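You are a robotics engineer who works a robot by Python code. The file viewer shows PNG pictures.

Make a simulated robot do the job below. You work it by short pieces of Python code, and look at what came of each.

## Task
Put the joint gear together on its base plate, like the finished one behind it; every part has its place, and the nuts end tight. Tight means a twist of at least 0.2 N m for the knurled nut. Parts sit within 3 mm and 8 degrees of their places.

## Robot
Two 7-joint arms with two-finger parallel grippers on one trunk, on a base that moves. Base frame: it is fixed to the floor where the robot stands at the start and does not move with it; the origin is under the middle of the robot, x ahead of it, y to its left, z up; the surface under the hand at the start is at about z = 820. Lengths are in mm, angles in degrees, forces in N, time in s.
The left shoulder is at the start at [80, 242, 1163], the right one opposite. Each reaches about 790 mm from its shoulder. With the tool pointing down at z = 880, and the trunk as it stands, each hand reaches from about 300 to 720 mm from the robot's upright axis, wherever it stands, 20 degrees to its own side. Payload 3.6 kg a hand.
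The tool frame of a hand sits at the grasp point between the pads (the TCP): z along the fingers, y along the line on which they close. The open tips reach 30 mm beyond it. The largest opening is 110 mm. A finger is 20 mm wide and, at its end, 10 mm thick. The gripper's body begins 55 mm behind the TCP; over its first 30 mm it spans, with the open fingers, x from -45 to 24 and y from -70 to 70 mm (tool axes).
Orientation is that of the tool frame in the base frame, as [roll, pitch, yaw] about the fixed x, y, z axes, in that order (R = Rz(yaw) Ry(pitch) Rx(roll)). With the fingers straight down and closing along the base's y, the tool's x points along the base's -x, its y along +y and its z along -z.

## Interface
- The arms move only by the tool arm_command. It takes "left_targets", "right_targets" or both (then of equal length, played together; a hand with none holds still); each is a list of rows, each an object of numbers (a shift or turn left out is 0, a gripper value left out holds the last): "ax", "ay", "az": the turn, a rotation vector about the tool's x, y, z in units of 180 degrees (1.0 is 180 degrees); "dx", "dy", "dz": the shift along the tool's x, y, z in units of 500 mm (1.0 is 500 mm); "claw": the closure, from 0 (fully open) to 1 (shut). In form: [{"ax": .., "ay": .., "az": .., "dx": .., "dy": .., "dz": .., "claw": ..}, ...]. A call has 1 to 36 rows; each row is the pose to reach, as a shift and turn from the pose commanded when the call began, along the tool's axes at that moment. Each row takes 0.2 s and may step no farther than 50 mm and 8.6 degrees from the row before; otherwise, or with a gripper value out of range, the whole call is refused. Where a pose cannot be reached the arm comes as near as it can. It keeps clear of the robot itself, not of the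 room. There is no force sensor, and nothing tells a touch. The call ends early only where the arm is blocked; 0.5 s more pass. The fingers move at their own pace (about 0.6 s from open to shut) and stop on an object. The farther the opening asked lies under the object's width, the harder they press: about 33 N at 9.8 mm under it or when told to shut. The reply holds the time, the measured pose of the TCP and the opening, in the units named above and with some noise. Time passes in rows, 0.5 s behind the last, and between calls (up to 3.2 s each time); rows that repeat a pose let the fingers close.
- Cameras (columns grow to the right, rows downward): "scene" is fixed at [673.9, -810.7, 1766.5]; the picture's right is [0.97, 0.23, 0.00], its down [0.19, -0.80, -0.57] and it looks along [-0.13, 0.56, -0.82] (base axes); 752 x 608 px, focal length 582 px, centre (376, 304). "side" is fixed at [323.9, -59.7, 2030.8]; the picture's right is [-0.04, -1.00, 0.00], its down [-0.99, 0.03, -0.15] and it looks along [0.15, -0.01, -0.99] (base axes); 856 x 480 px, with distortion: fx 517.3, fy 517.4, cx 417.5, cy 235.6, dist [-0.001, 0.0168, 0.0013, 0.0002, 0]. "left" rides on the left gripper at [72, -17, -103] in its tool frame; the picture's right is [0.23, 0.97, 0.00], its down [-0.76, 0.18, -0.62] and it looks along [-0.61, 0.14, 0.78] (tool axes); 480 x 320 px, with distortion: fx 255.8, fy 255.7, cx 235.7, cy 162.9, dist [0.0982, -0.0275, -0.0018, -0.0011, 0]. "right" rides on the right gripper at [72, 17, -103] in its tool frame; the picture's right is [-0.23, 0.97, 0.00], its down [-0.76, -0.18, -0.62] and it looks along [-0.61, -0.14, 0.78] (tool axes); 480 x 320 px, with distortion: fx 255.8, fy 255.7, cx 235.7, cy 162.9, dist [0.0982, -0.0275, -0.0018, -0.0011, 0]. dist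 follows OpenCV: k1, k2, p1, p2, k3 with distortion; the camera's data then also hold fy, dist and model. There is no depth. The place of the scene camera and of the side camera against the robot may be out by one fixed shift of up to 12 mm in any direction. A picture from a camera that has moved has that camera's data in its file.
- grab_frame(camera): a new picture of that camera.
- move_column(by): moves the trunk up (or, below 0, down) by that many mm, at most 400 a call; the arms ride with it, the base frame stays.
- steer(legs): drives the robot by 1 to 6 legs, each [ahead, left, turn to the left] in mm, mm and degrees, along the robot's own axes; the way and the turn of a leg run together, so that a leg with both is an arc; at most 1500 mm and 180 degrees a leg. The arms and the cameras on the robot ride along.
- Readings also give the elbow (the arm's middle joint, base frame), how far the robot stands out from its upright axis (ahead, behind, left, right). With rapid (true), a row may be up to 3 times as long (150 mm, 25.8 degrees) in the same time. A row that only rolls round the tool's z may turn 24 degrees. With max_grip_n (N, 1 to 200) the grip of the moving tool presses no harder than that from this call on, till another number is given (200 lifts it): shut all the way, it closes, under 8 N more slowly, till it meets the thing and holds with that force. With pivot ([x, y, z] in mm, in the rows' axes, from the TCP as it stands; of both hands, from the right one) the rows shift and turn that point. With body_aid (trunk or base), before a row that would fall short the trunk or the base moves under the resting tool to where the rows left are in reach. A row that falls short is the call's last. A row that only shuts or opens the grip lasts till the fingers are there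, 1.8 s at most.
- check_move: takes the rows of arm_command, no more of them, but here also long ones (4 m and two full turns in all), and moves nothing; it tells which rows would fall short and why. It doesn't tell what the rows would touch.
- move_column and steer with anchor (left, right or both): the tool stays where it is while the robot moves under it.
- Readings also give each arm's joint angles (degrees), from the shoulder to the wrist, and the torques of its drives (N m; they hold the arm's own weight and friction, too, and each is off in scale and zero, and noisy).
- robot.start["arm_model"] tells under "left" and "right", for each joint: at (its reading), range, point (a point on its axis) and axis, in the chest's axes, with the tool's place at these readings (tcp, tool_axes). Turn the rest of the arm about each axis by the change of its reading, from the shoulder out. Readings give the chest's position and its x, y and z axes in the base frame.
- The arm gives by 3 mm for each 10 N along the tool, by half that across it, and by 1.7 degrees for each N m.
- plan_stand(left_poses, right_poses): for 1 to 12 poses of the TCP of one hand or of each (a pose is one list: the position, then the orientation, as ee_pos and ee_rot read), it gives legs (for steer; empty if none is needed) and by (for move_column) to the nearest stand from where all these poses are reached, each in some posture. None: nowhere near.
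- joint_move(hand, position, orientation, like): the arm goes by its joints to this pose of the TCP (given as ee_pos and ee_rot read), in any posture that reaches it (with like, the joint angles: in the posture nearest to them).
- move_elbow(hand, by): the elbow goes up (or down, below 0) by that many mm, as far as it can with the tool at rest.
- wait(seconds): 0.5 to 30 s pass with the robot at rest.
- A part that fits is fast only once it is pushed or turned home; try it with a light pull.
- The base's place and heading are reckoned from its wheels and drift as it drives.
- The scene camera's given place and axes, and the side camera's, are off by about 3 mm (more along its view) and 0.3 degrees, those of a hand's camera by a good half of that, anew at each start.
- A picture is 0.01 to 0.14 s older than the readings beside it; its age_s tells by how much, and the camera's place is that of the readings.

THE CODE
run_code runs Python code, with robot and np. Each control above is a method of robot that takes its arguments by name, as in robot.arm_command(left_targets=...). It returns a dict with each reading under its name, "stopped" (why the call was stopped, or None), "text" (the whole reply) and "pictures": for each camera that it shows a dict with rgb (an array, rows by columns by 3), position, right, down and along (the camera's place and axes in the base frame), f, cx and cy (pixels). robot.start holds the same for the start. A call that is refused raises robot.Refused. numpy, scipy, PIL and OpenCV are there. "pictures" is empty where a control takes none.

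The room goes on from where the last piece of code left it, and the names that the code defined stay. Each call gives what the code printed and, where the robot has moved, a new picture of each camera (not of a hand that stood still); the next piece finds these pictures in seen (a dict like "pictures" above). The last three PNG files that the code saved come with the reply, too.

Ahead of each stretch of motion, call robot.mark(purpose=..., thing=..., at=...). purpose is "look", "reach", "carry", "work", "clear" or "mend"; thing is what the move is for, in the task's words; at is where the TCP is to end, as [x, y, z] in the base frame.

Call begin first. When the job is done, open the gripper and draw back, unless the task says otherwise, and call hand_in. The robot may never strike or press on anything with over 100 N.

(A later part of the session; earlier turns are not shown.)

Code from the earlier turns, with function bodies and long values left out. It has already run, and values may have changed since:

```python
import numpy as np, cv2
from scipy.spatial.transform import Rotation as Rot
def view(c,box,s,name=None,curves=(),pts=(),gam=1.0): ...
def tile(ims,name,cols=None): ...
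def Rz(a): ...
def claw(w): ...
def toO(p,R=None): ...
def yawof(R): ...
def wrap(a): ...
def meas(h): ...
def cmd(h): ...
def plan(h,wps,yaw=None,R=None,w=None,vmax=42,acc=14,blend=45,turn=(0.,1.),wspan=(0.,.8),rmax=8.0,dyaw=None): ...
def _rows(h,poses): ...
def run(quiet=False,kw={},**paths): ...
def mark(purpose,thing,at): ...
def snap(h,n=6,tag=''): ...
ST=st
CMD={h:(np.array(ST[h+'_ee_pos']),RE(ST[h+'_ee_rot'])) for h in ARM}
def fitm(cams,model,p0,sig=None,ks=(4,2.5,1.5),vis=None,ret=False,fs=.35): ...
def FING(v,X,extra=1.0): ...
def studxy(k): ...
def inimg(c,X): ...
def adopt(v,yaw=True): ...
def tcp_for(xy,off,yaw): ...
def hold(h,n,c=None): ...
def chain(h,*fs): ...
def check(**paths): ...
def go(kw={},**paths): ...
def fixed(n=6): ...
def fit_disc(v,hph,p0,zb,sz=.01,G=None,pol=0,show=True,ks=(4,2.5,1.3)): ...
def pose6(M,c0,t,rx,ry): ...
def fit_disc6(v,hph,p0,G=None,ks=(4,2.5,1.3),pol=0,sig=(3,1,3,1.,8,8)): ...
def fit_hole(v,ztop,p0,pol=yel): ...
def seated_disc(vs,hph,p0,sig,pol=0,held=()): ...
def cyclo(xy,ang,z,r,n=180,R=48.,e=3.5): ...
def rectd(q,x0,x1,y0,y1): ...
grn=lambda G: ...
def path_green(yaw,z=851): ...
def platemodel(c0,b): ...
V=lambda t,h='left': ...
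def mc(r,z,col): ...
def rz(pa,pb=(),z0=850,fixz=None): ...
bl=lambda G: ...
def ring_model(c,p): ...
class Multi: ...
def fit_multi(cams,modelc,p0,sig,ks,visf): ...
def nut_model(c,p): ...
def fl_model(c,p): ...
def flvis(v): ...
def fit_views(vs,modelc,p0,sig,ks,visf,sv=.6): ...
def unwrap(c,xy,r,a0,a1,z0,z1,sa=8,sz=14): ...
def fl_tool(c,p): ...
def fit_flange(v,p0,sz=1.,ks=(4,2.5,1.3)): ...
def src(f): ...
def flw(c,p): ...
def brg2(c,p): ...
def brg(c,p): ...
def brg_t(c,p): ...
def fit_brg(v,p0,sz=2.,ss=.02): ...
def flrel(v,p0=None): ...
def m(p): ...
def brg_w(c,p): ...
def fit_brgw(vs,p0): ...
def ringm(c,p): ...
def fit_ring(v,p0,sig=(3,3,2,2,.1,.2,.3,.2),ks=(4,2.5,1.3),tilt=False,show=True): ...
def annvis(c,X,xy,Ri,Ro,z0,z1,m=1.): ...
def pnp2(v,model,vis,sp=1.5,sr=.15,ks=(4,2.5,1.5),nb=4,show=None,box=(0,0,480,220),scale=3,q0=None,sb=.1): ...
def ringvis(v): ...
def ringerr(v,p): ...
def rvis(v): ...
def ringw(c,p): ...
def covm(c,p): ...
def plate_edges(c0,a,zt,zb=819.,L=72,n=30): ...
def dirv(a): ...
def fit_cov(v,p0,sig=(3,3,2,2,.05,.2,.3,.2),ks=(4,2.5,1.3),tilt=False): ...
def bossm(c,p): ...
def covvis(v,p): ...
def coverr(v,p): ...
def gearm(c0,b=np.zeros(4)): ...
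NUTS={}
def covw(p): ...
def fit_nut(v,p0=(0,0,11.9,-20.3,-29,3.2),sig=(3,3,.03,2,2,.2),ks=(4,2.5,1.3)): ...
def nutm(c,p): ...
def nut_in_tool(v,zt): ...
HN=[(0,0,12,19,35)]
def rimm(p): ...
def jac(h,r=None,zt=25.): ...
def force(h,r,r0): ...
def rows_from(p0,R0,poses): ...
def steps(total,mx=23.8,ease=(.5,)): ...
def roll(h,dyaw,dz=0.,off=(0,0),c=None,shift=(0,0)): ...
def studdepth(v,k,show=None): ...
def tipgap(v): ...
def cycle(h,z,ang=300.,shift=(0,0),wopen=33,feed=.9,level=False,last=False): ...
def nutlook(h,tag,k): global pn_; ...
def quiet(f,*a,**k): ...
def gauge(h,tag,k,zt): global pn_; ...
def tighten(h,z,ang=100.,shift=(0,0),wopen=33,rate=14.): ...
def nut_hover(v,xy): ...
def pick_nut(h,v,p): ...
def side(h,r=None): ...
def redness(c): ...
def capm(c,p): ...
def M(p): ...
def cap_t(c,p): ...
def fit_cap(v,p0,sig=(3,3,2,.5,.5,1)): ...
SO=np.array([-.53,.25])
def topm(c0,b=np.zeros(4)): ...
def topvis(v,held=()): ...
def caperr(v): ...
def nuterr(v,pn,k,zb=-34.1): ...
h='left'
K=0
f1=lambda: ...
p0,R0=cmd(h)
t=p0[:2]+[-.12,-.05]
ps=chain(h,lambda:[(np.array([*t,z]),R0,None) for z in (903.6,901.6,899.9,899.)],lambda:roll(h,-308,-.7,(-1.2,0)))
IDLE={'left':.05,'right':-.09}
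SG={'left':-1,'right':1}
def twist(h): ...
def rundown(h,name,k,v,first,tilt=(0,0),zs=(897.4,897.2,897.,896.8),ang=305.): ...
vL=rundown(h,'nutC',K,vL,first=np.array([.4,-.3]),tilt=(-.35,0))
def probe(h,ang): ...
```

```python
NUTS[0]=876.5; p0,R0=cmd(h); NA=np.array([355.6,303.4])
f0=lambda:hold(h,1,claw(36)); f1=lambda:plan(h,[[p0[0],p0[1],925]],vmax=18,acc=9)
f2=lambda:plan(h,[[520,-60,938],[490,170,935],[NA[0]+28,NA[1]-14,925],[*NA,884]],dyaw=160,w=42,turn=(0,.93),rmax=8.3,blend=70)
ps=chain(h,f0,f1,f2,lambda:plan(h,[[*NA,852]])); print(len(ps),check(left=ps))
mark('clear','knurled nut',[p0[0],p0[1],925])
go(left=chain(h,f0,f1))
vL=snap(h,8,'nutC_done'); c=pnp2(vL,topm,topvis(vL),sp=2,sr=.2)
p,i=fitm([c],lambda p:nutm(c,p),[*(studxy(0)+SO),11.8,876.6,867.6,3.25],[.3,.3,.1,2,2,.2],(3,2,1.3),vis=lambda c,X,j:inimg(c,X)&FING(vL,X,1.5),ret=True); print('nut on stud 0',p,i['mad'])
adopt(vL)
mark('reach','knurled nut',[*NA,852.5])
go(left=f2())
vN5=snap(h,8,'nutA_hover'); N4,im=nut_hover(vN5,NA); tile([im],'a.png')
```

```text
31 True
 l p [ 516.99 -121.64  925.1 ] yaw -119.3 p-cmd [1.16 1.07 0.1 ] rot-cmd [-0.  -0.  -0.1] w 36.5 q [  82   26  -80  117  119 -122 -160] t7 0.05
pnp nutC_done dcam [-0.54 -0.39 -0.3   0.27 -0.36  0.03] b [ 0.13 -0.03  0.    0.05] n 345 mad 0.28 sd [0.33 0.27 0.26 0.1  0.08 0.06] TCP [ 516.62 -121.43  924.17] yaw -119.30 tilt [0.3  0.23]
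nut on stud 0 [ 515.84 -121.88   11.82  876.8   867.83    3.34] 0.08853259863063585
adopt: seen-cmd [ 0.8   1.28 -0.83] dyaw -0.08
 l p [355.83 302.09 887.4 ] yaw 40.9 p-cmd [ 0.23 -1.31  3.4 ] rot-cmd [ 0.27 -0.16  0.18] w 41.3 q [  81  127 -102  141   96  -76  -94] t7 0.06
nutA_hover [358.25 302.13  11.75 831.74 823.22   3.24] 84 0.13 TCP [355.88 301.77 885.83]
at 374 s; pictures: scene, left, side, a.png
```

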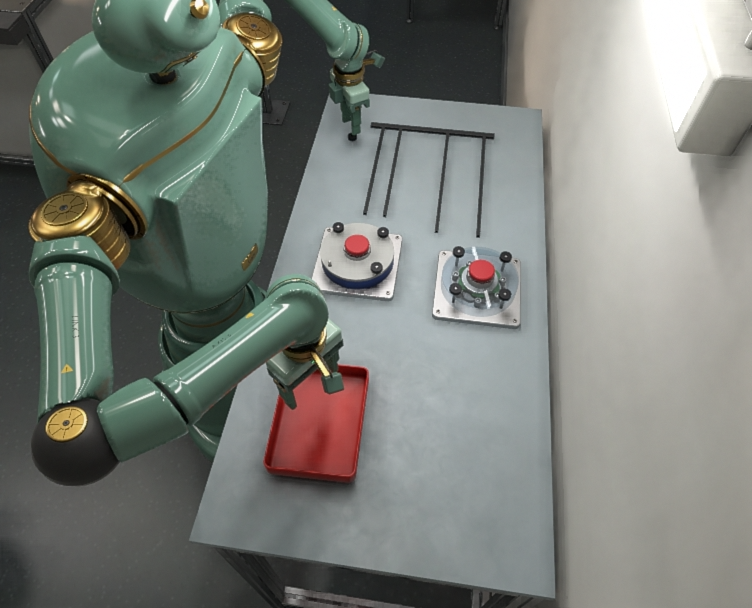

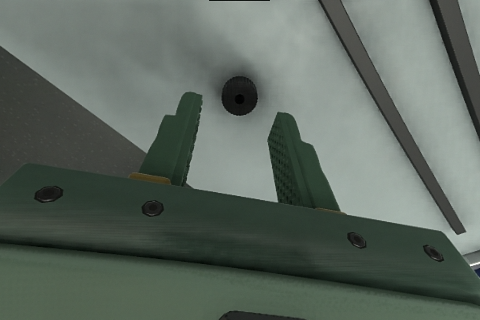

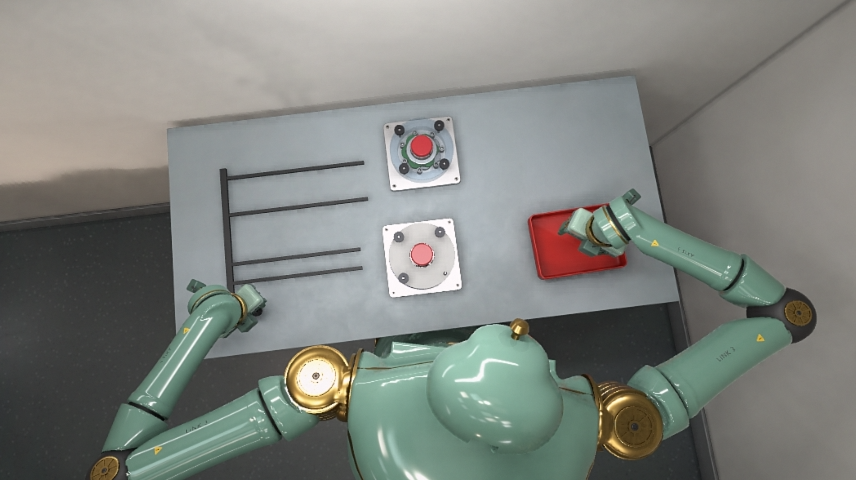

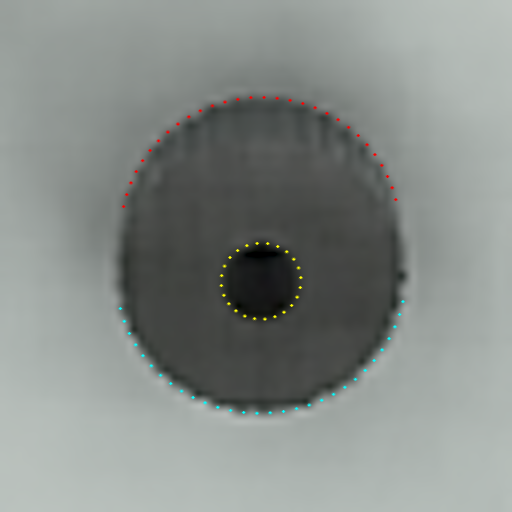

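```python
q=N4.copy(); q[:2]+=(Rz(41)@[-1.,0,0])[:2]
go(left=pick_nut(h,vN5,q))
vN6=snap(h,8,'nutA_grip'); pn,im=fit_nut(vN6,(0,0,11.85,-20,-29,3.25),(3,3,.03,2,2,.2)); tile([im],'a.png')
```

```text
l p [358.53 302.2  853.2 ] yaw 40.9 p-cmd [1.03 0.73 1.46] rot-cmd [ 0.21 -0.09  0.18] w 22.8 q [  81  123 -110  138   88  -70  -92] t7 0.04
nutA_grip nut in tool [ -0.11   0.09  11.85 -20.94 -29.38   3.28] 55 0.12
at 377 s; pictures: scene, left, side, a.png
```

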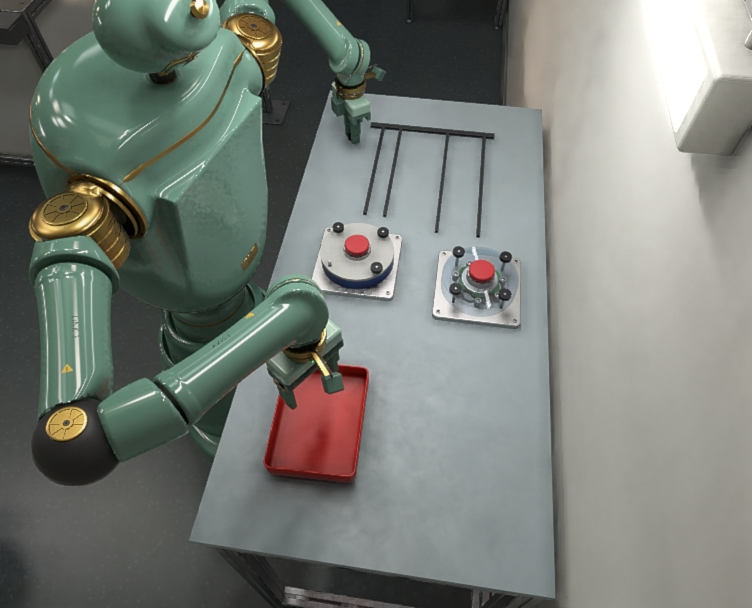

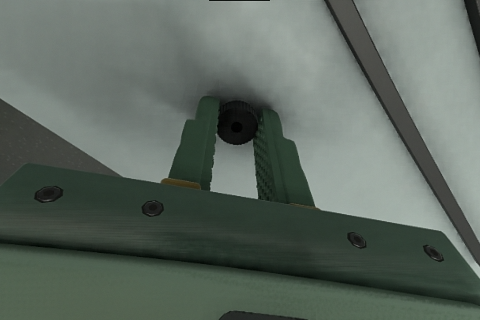

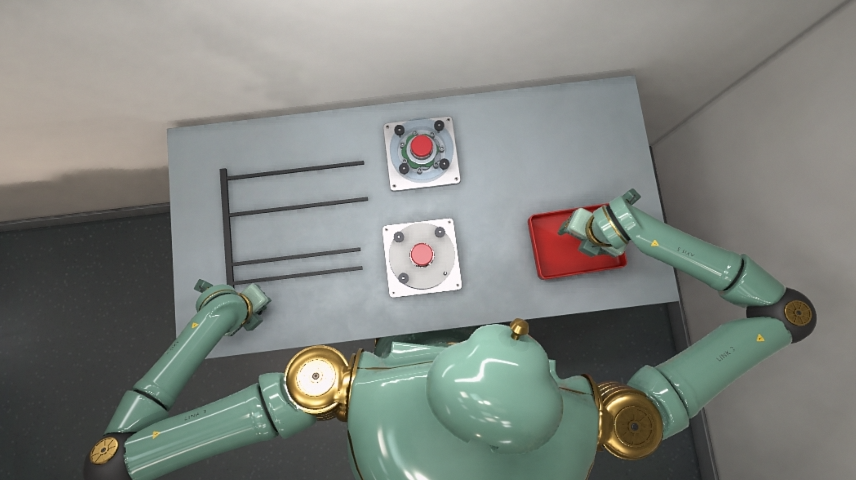

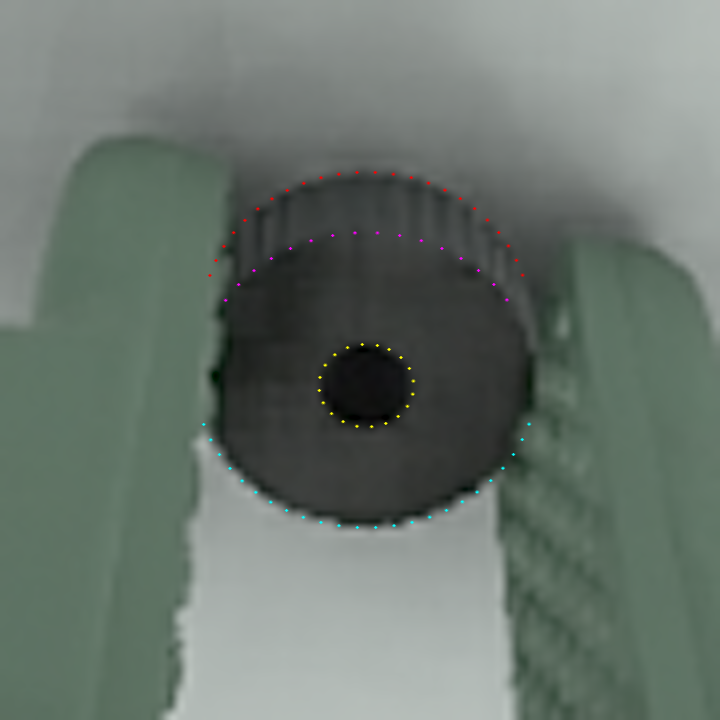

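```python
K=3; yn=188.; tn=tcp_for(studxy(K)+SO,[pn[0],0],yn); p0,R0=cmd(h)
f1=lambda:plan(h,[[p0[0]+8,p0[1]-3,925],[480,180,938],[460,-40,940],[*tn,938],[*tn,916.5]],dyaw=yn-yawof(R0),turn=(.04,.92),vmax=40,acc=12,blend=45,rmax=8.3)
ps=chain(h,f1); full=chain(h,f1,lambda:plan(h,[[*tn,900]]),lambda:roll(h,-325)); ok=check(left=full); print(len(ps),ok)
print(np.array([q[0] for q in ps[-9:]]).round(0))
if ok:
    mark('carry','knurled nut',[*tn,902])
    go(left=ps)
    vL=snap(h,8,'nutA_over'); c=pnp2(vL,topm,topvis(vL,HN),sp=2,sr=.2,show='a.png')
    print('seen-cmd',vL['tool'][0]-cmd(h)[0]); pn,im=fit_nut(vL,(0,0,11.85,-20.9,-29.6,3.25),(3,3,.03,.5,2,.2)); e=nuterr(vL,pn,K,pn[3]-13.7); print([l for l in ST['text'].split('\n') if 'allow' in l])
```

```text
23 True
[[ 467.   33.  939.]
 [ 464.    7.  940.]
 [ 461.  -19.  940.]
 [ 455.  -45.  940.]
 [ 447.  -70.  939.]
 [ 437.  -95.  939.]
 [ 427. -119.  935.]
 [ 423. -130.  923.]
 [ 423. -130.  916.]]
 l p [ 423.42 -129.79  915.2 ] yaw -172.3 p-cmd [ 0.88 -0.07 -1.3 ] rot-cmd [ 0.21 -0.07 -0.32] w 22.8 q [  90   21  -94  131  114 -110  162] t7 0.06
pnp nutA_over dcam [-0.3   1.16 -0.72 -0.12 -0.06  0.04] b [0.09 0.03 0.   0.05] n 221 mad 0.17 sd [0.42 0.39 0.26 0.1  0.14 0.07] TCP [ 420.74 -129.32  915.05] yaw -172.26 tilt [0.1  0.14]
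a.png origin 0 0 scale 3
seen-cmd [-1.81  0.39 -1.45]
nutA_over nut in tool [ -0.26   0.    11.85 -21.06 -29.28   3.19] 53 0.23
nut bottom - stud tip [-1.6   0.5   4.59]
["left joints allow a turn about the tool's z of: [0.0, -10.0]"]
at 381 s; pictures: scene, left, side, a.png
```

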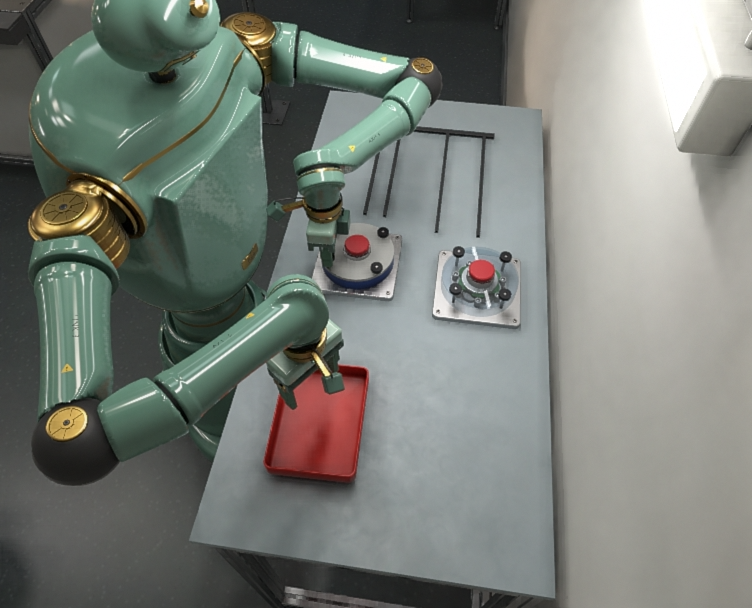

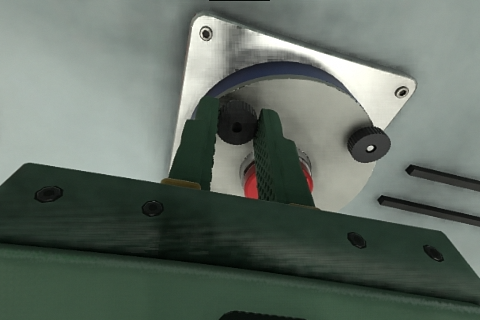

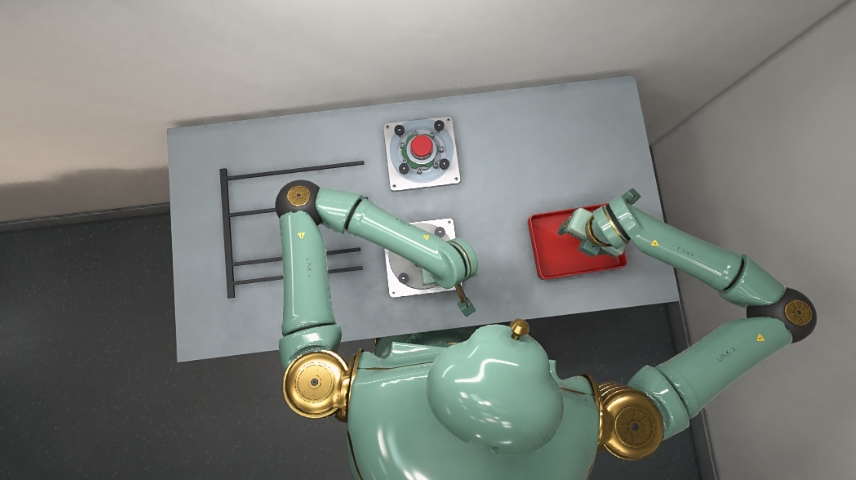

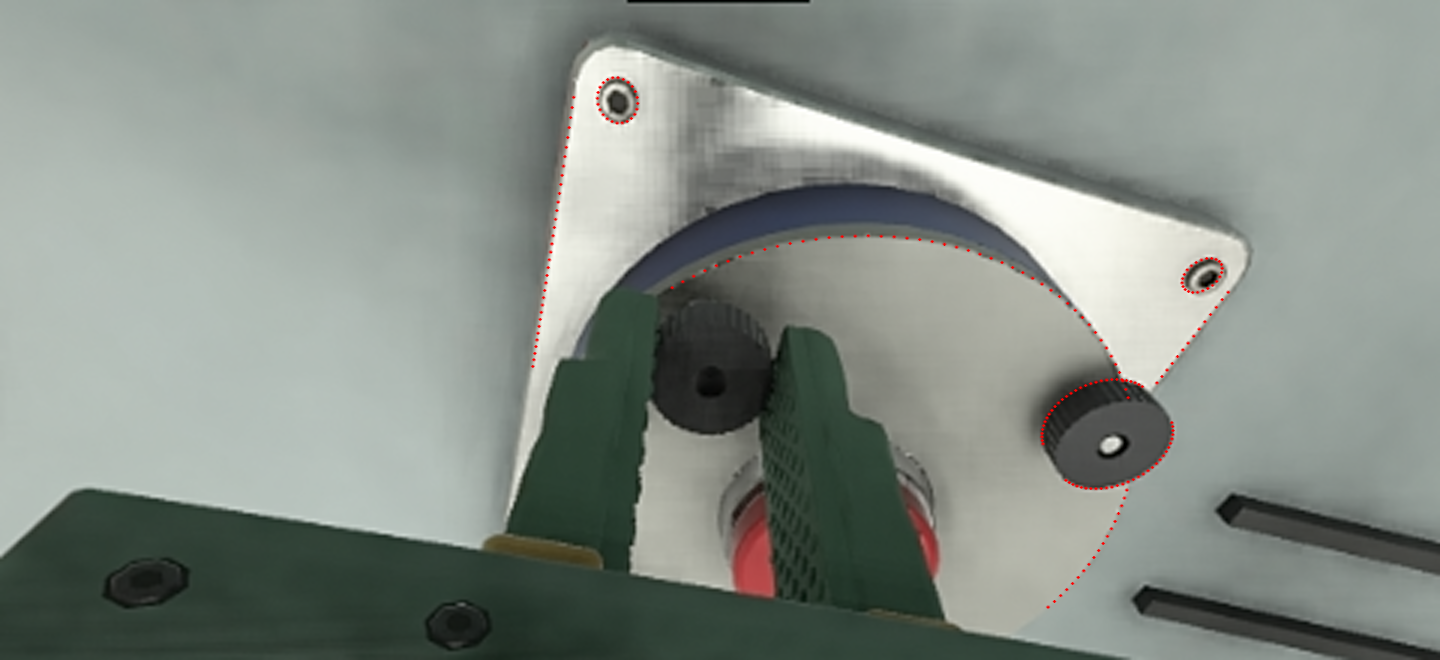

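```python
keep=CMD[h]; adopt(vL); p0,R0=cmd(h); t=p0[:2]-e
for z in (915,905,899,896):
    for ang in (-30,-310):
        ps=chain(h,lambda:plan(h,[[*t,z]]),lambda:roll(h,ang)); print(z,ang,robot.check_move(left_targets=_rows(h,ps))['text'][:300])
print(ST['text']); cs,ct=fixed(6)
tile([view(cs,(230,140,370,280),5),view(ct,(400,230,540,370),5)],'a.png')
```

```text
adopt: seen-cmd [-1.81  0.39 -1.45] dyaw -0.26
915 -30 left hand would fall short: row 3, 4 (row 3: the arm would meet the robot's body; short by 0.0 mm and 13.0 degrees; another posture of the arm reaches the last pose; with body_aid the robot looks for a place from which the rows are in reach)
915 -310 left hand would fall short: row 3, 4, 5, 6, 7, 8, 9, 10, 11, 12, 13, 14 (row 3: the arm would meet the robot's body; short by 0.0 mm and 24.0 degrees; another posture of the arm reaches the last pose; with body_aid the robot looks for a place from which the rows are in reach)
905 -30 every row is in reach
905 -310 every row is in reach
899 -30 every row is in reach
899 -310 every row is in reach
896 -30 every row is in reach
896 -310 every row is in reach
clock: 381.4
left_ee_pos: [421.6, -128.9, 915.2]
left_ee_rot: [179.8, 0.1, -172.6]
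left_gripper_width: 22.8
left_joint angles: [90.1, 21.2, -94.5, 131.1, 113.6, -109.6, 161.7]
left_joint torques: [10.72, -0.78, 6.9, 1.98, -0.1, -0.01, 0.06]
left_elbow: [534.5, 138.5, 1114.0]
right_ee_pos: [474.4, -420.0, 951.5]
right_ee_rot: [-179.8, -0.1, -30.8]
right_gripper_width: 80.0
right_joint angles: [101.7, 57.5, -97.1, 126.3, -124.2, 102.4, 59.1]
right_joint torques: [12.74, -0.74, 6.26, 0.65, -0.04, 0.02, -0.11]
right_elbow: [305.2, -655.0, 1168.2]
left joints allow a turn about the tool's z of: [0.0, -10.0]
trunk travel left (down, up): [-280.0, 483.0]
robot x, y, heading: [112.8, -131.1, -8.6]
stands out: [491.0, 315.0, 390.0, 554.0]
chest position: [171.9, -140.1, 1166.6]
chest axes: [[0.9747, -0.1494, -0.1661], [0.1515, 0.9885, 0.0], [0.1642, -0.0252, 0.9861]]
at 381 s; pictures: scene, side, a.png
```

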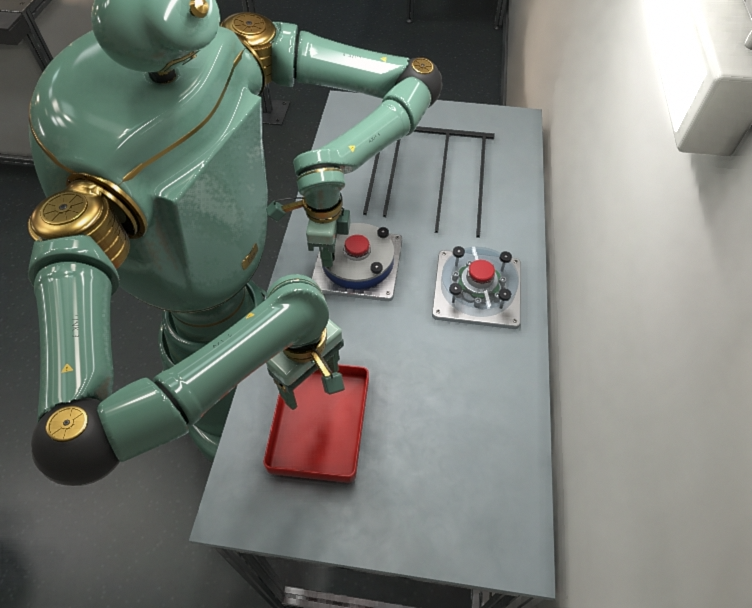

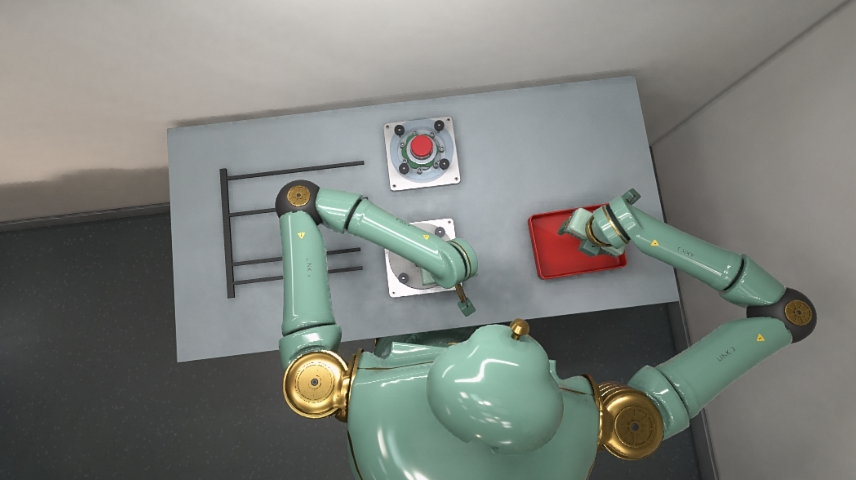

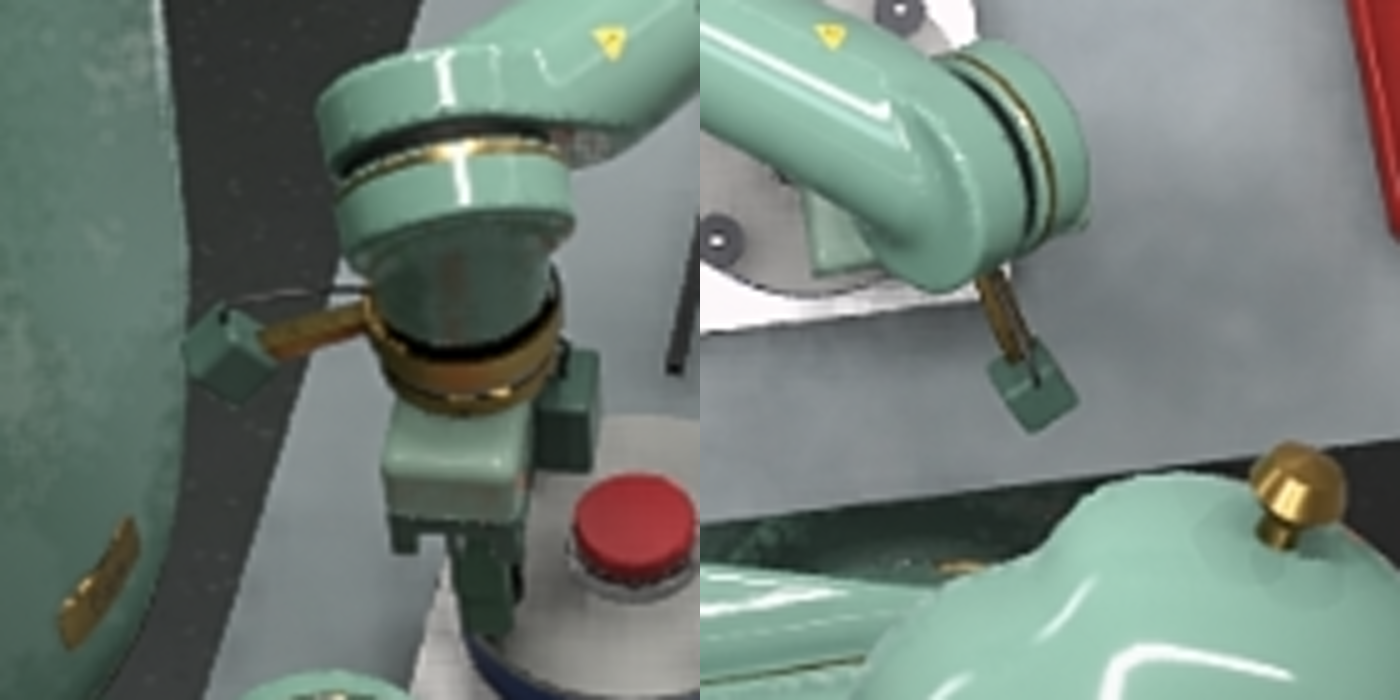

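```python
p0,R0=cmd(h); t=p0[:2]-e*.75
go(left=plan(h,[[*t,912.6]],vmax=3,acc=2))
vL=snap(h,8,'nutA_over2'); c=pnp2(vL,topm,topvis(vL,HN),sp=2,sr=.2); print('seen-cmd',vL['tool'][0]-cmd(h)[0]); e=nuterr(vL,pn,K,pn[3]-13.7); base_t=ST['left_joint torques']; print(base_t)
```

```text
l p [ 423.72 -128.39  912.9 ] yaw -171.7 p-cmd [1.78 1.31 0.3 ] rot-cmd [0.2  0.03 0.53] w 22.8 q [  90   21  -95  131  113 -109  162] t7 0.1
pnp nutA_over2 dcam [-1.25 -0.14  0.08 -0.05 -0.03  0.09] b [0.09 0.04 0.   0.07] n 222 mad 0.18 sd [0.41 0.39 0.27 0.1  0.14 0.07] TCP [ 422.26 -128.82  912.42] yaw -171.75 tilt [-0.06  0.07]
seen-cmd [ 0.32  0.87 -0.18]
nut bottom - stud tip [-0.18  0.96  1.97]
[10.91, -0.92, 6.2, 1.48, 0.0, 0.0, 0.1]
at 382 s; pictures: scene, side
```

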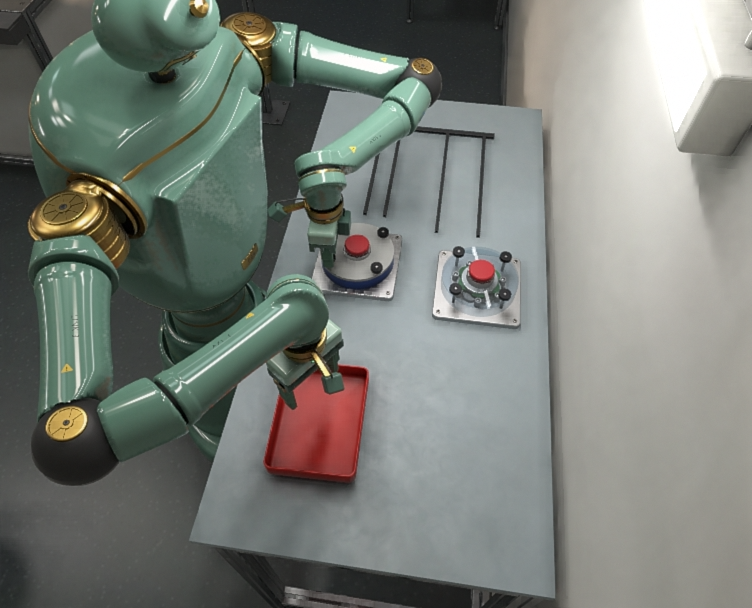

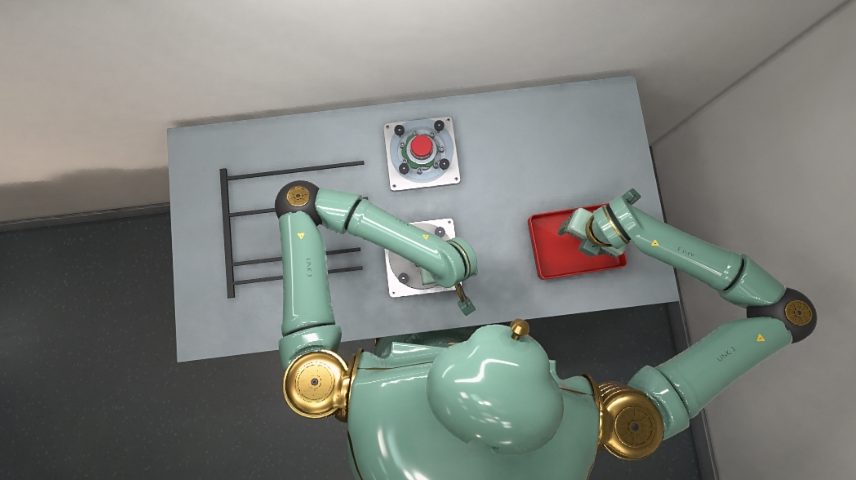

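```python
adopt(vL); p0,R0=cmd(h); t=p0[:2]-e*.7
go(left=[(np.array([*t,z]),R0,None) for z in (912,911,909.5,907.8,906)])
vL=snap(h,8,'nutA_on'); c=pnp2(vL,topm,topvis(vL,HN),sp=2,sr=.2); print('seen-cmd',vL['tool'][0]-cmd(h)[0]); e=nuterr(vL,pn,K,pn[3]-13.7); print(force(h,ST,base_t),side(h),[l for l in ST['text'].split('\n') if 'allow' in l])
```

```text
adopt: seen-cmd [ 0.32  0.87 -0.18] dyaw 0.51
 l p [ 424.63 -130.48  908.5 ] yaw -171.7 p-cmd [ 2.24 -0.99  2.5 ] rot-cmd [0.2  0.03 0.03] w 22.8 q [  89   21  -95  130  112 -109  161] t7 0.0
pnp nutA_on dcam [-0.1   0.34 -0.08 -0.19 -0.1   0.04] b [0.08 0.01 0.   0.06] n 215 mad 0.18 sd [0.4  0.38 0.26 0.1  0.14 0.07] TCP [ 422.73 -130.26  906.92] yaw -171.73 tilt [-0.1  0.1]
seen-cmd [ 0.34 -0.76  0.92]
nut bottom - stud tip [ 0.26 -0.45 -3.53]
[-1.06  0.31 -0.07  0.11] [-1.18 -0.23  0.05] ["left joints allow a turn about the tool's z of: [360.0, -10.0]"]
at 384 s; pictures: scene, left, side
```

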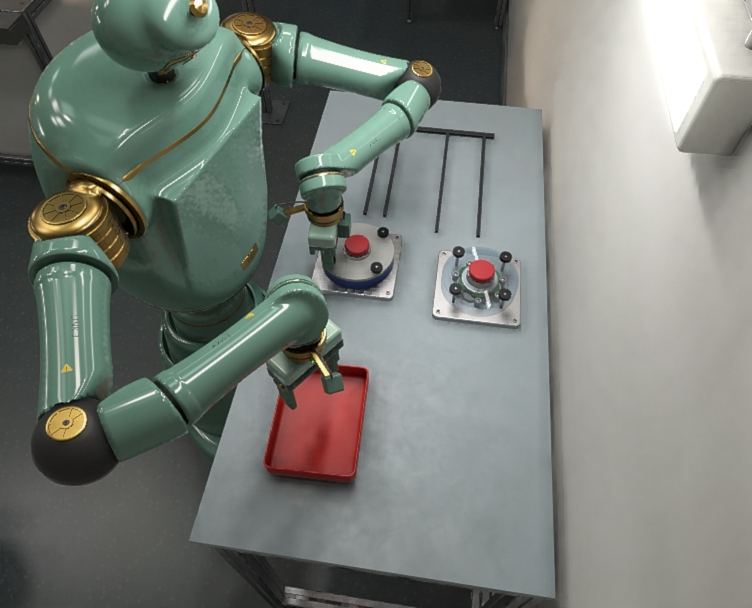

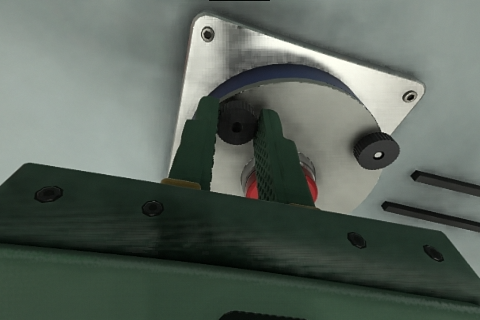

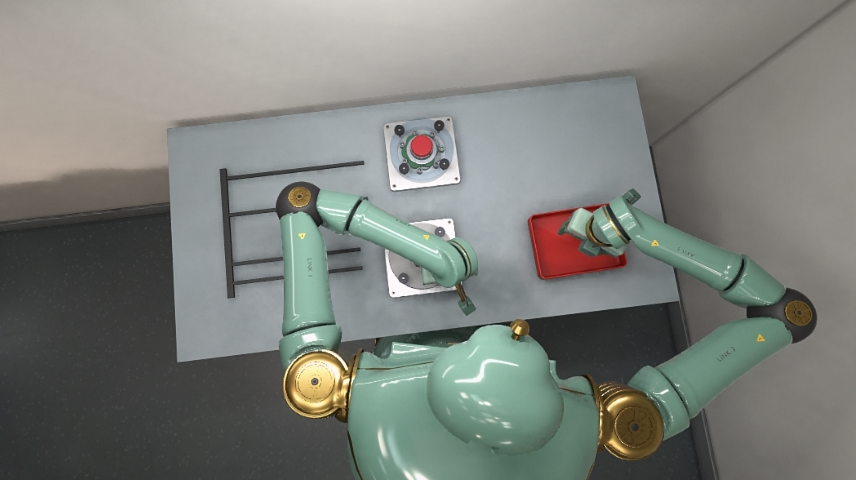

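```python
p0,R0=cmd(h); mark('work','knurled nut',[*studxy(K),896.5]); t=p0[:2]+[-.1,0]
ps=chain(h,lambda:[(np.array([*t,z]),R0,None) for z in (904,902,900.2,899.2)],lambda:roll(h,-312,-.7,(-.2,0)))
go(left=ps)
vL=gauge(h,'nutA_t1',K,880.2); print(side(h))
tile([view(vL['cam'],(207,100,267,160),8,None,[],gam=.5)],'b.png')
```

```text
l p [ 423.03 -131.59  902.6 ] yaw -123.7 p-cmd [ 0.66 -1.96  4.1 ] rot-cmd [ 0.08 -0.42  0.03] w 22.8 q [  68   20  -77  130  121 -141 -138] t7 -0.03
nutA_t1 tip depth 4.3 nut in tool [ -0.05   0.1  -20.75] top 880.8 TCP [ 422.25 -130.58  901.56] seen-cmd [-0.12 -0.94  3.06] torques [7.71, -0.52, 3.7, 1.23, -0.03, -0.32, -0.03] w 22.8
[-0.94 -2.55  0.08]
at 388 s; pictures: scene, left, side, b.png
```

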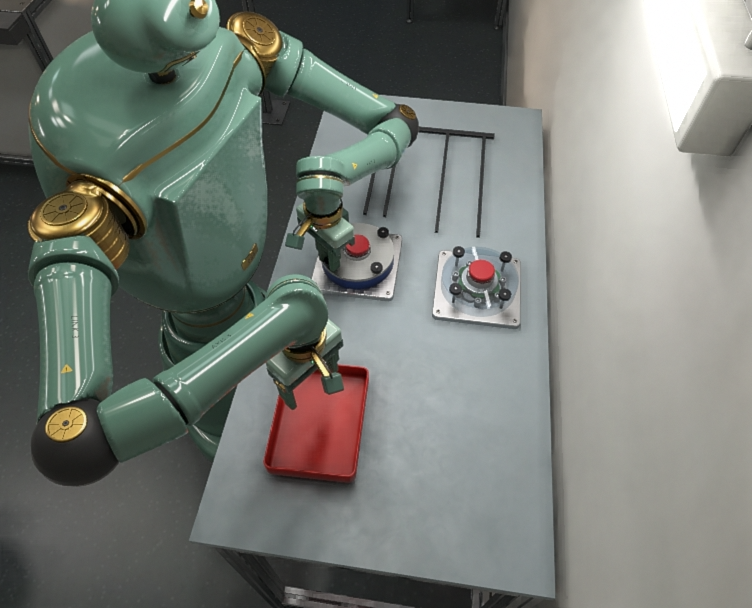

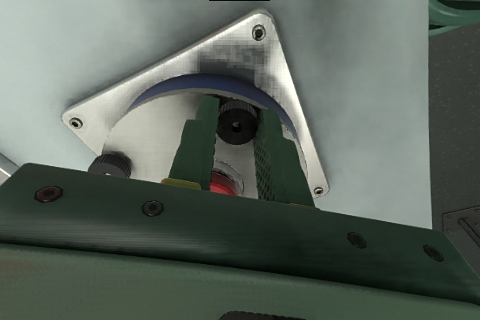

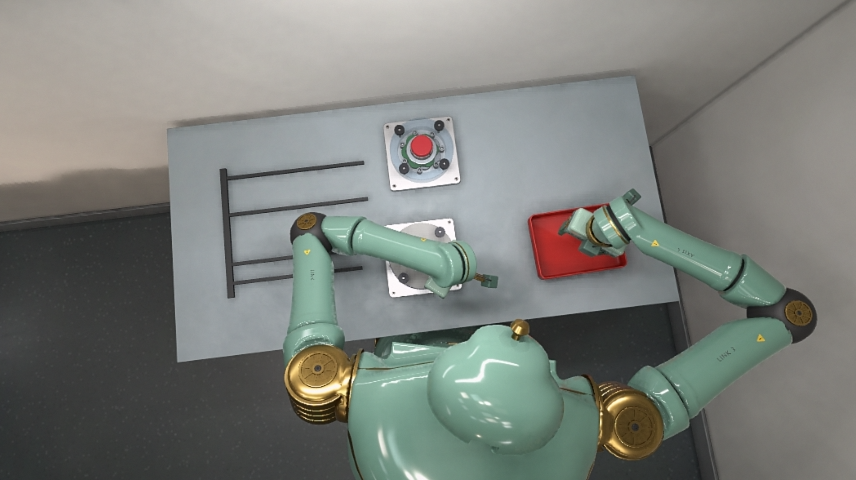

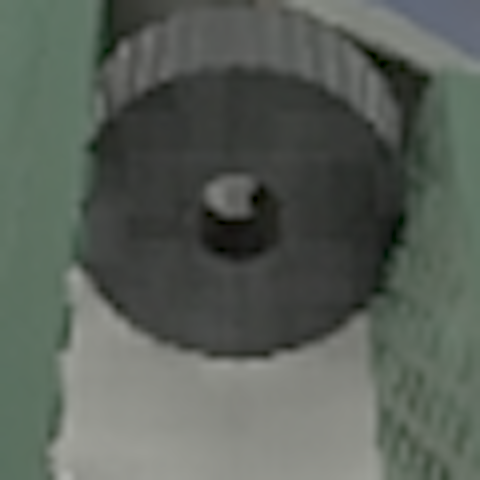

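```python
print(ST['left_elbow'])
assert check(left=cycle(h,897.4,ang=305,shift=(-.1,-.7),feed=.83))
vL=rundown(h,'nutA',K,vL,first=np.array([-.1,-.7]),tilt=(0,-.15))
```

```text
[496.2, 136.1, 1009.0]
nutA_t2 tip depth 3.3 nut in tool [  0.79   0.08 -16.1 ] top 879.8 TCP [ 422.8  -130.11  895.91] seen-cmd [ 0.5   0.18 -0.66] torques [10.03, -3.43, 7.26, 3.0, -0.38, 0.0, 0.0] w 22.2
   twist 0.05 side [-0.61  2.9 ] q7 -139.2
nutA_t3 tip depth 2.4 nut in tool [  0.64   0.19 -17.33] top 878.6 TCP [ 423.21 -129.96  895.92] seen-cmd [ 1.08  0.35 -0.45] torques [8.57, -2.02, 5.1, 2.97, 0.24, 0.28, 0.03] w 22.1
   twist 0.02 side [1.61 0.02] q7 -139.4
nutA_t4 tip depth 1.9 nut in tool [ -0.7    0.13 -18.23] top 877.8 TCP [ 422.21 -131.08  896.02] seen-cmd [ 0.1  -0.6  -0.15] torques [11.0, -0.83, 5.66, 2.89, -0.17, -0.34, 0.07] w 22.1
   twist -0.02 side [-1.35 -2.18] q7 -140.1
nutA_t5 tip depth 1.2 nut in tool [ -0.93   0.06 -19.83] top 877.1 TCP [ 422.36 -130.96  896.92] seen-cmd [ 0.21 -0.53  0.95] torques [10.29, -1.79, 5.72, 2.92, -0.27, -0.36, -0.12] w 22.5
   twist 0.17 side [-1.45 -0.31] q7 -140.3
at 417 s; pictures: scene, left, side, b.png
```

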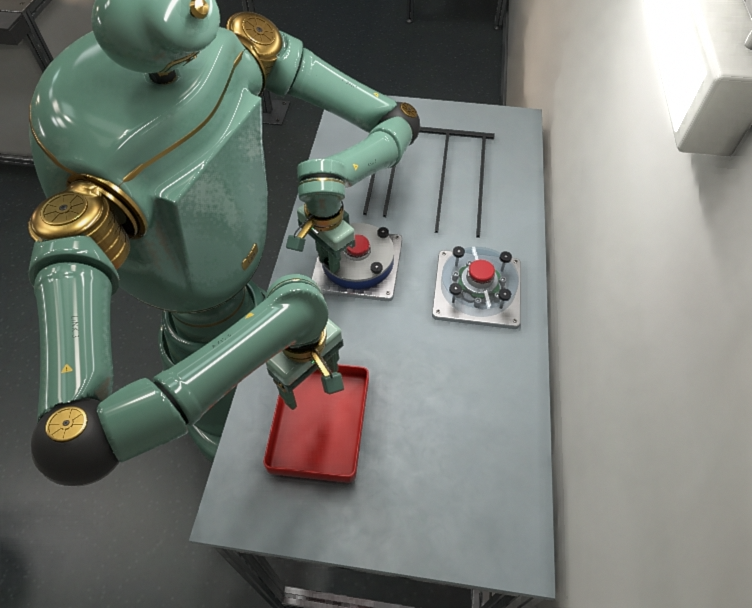

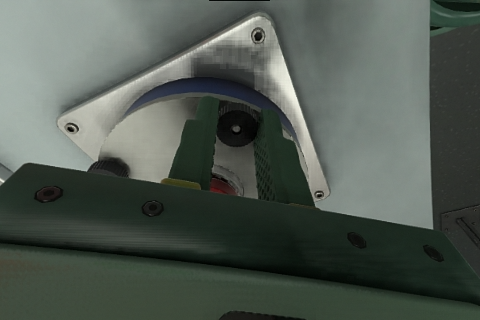

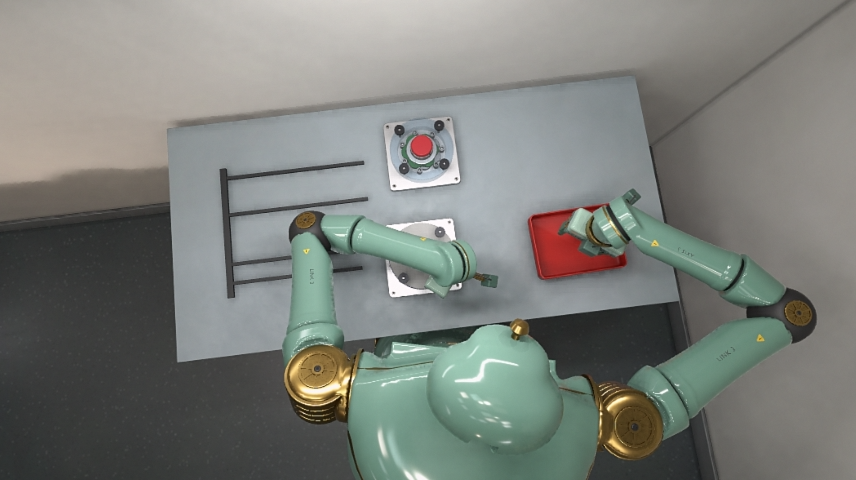

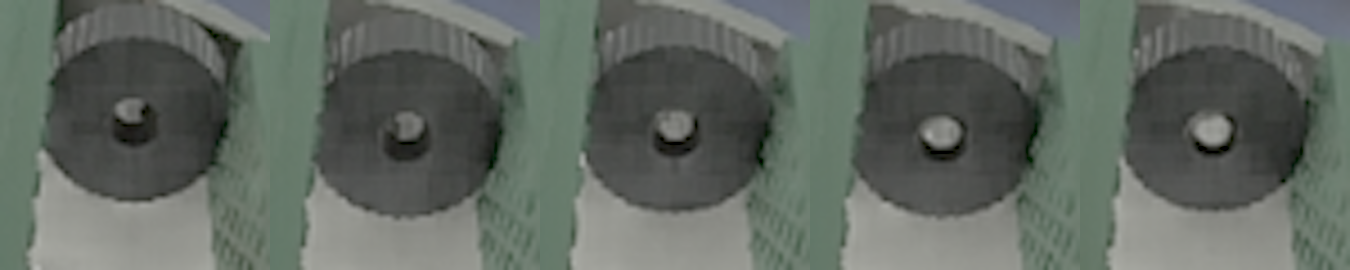

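```python
probe(h,13)
if twist(h)<.25: probe(h,11)
```

```text
twist 0.31 w 22.4 yaw lag 0.2 q7 -151.8
at 418 s; pictures: scene, left, side
```

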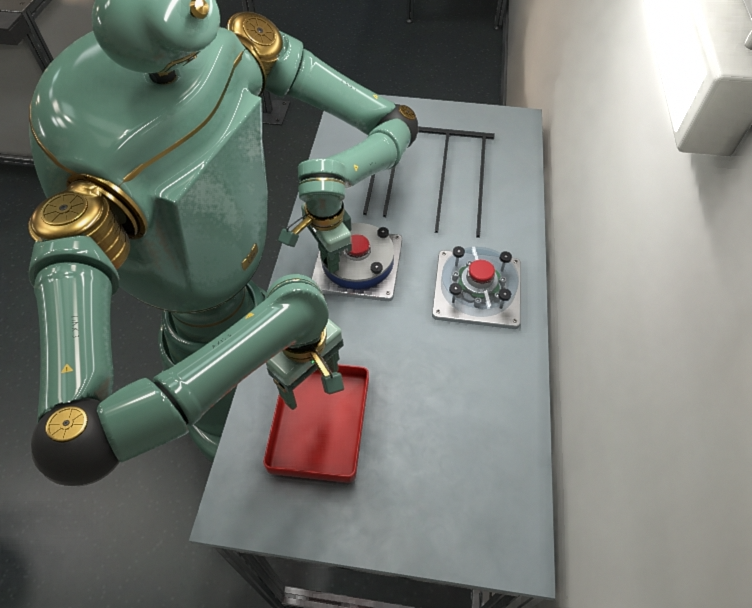

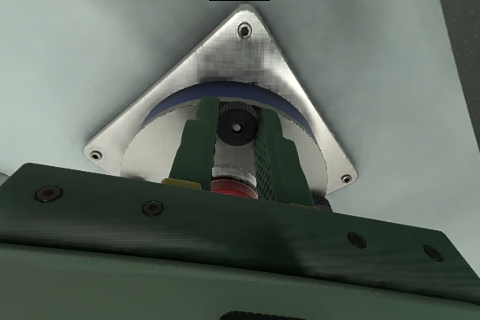

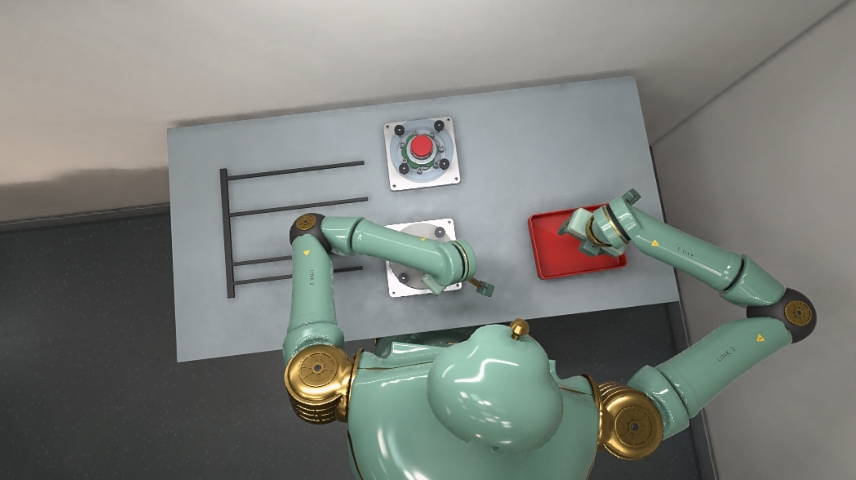

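```python
NUTS[3]=876.8; p0,R0=cmd(h); S1=studxy(1)+SO
f0=lambda:hold(h,1,claw(36)); f1=lambda:plan(h,[[p0[0]+.5,p0[1],922]],vmax=18,acc=9)
f2=lambda:plan(h,[[p0[0]+16,p0[1]+16,934],[S1[0]-8,S1[1]-10,934],[*S1,914]],dyaw=80,turn=(0,.88),rmax=8.3,blend=20,vmax=30)
assert check(left=chain(h,f0,f1,f2,lambda:plan(h,[[*S1,896.5]]),lambda:roll(h,-50)))
mark('clear','knurled nut',[p0[0],p0[1],922])
go(left=chain(h,f0,f1))
vL=snap(h,8,'nutA_done'); c=pnp2(vL,topm,topvis(vL),sp=2,sr=.2)
p,i=fitm([c],lambda p:nutm(c,p),[*(studxy(3)+SO),11.8,876.6,867.6,3.25],[.3,.3,.1,2,2,.2],(3,2,1.3),vis=lambda c,X,j:inimg(c,X)&FING(vL,X,1.5),ret=True); print('nut on stud 3',p,i['mad'])
adopt(vL)
mark('reach','knurled nut',[*S1,896.5])
go(left=f2())
vL=snap(h,8,'nutB_again'); c=pnp2(vL,topm,topvis(vL),sp=2,sr=.2,show='a.png'); print('TCP-stud',vL['tool'][0][:2]-S1)
```

```text
l p [ 423.74 -132.09  922.9 ] yaw -137.1 p-cmd [ 1.08 -1.66  0.9 ] rot-cmd [ 0.15  0.28 -0.37] w 36.7 q [  73   20  -77  131  126 -139 -150] t7 0.1
pnp nutA_done dcam [ 0.73  1.39 -0.91 -0.18 -0.15  0.02] b [-0.02 -0.03  0.    0.03] n 209 mad 0.20 sd [0.29 0.28 0.31 0.09 0.08 0.06] TCP [ 423.33 -130.94  922.14] yaw -137.09 tilt [-0.28 -0.12]
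nut on stud 3 [ 422.76 -129.74   11.79  876.87  867.74    3.32] 0.07031367439563693
adopt: seen-cmd [ 0.68 -0.51  0.14] dyaw -0.34
 l p [508.83 -27.37 915.8 ] yaw -56.7 p-cmd [1.06 1.43 1.8 ] rot-cmd [0.28 0.3  0.36] w 36.7 q [  75   44  -75  129  118 -123 -104] t7 0.08
pnp nutB_again dcam [-1.48  0.92  0.74 -0.19 -0.43 -0.06] b [ 0.08 -0.08  0.    0.07] n 218 mad 0.26 sd [0.31 0.4  0.3  0.11 0.12 0.07] TCP [507.03 -27.26 915.14] yaw -56.75 tilt [0.16 0.07]
a.png origin 0 0 scale 3
TCP-stud [-0.74  1.55]
at 422 s; pictures: scene, left, side, a.png
```

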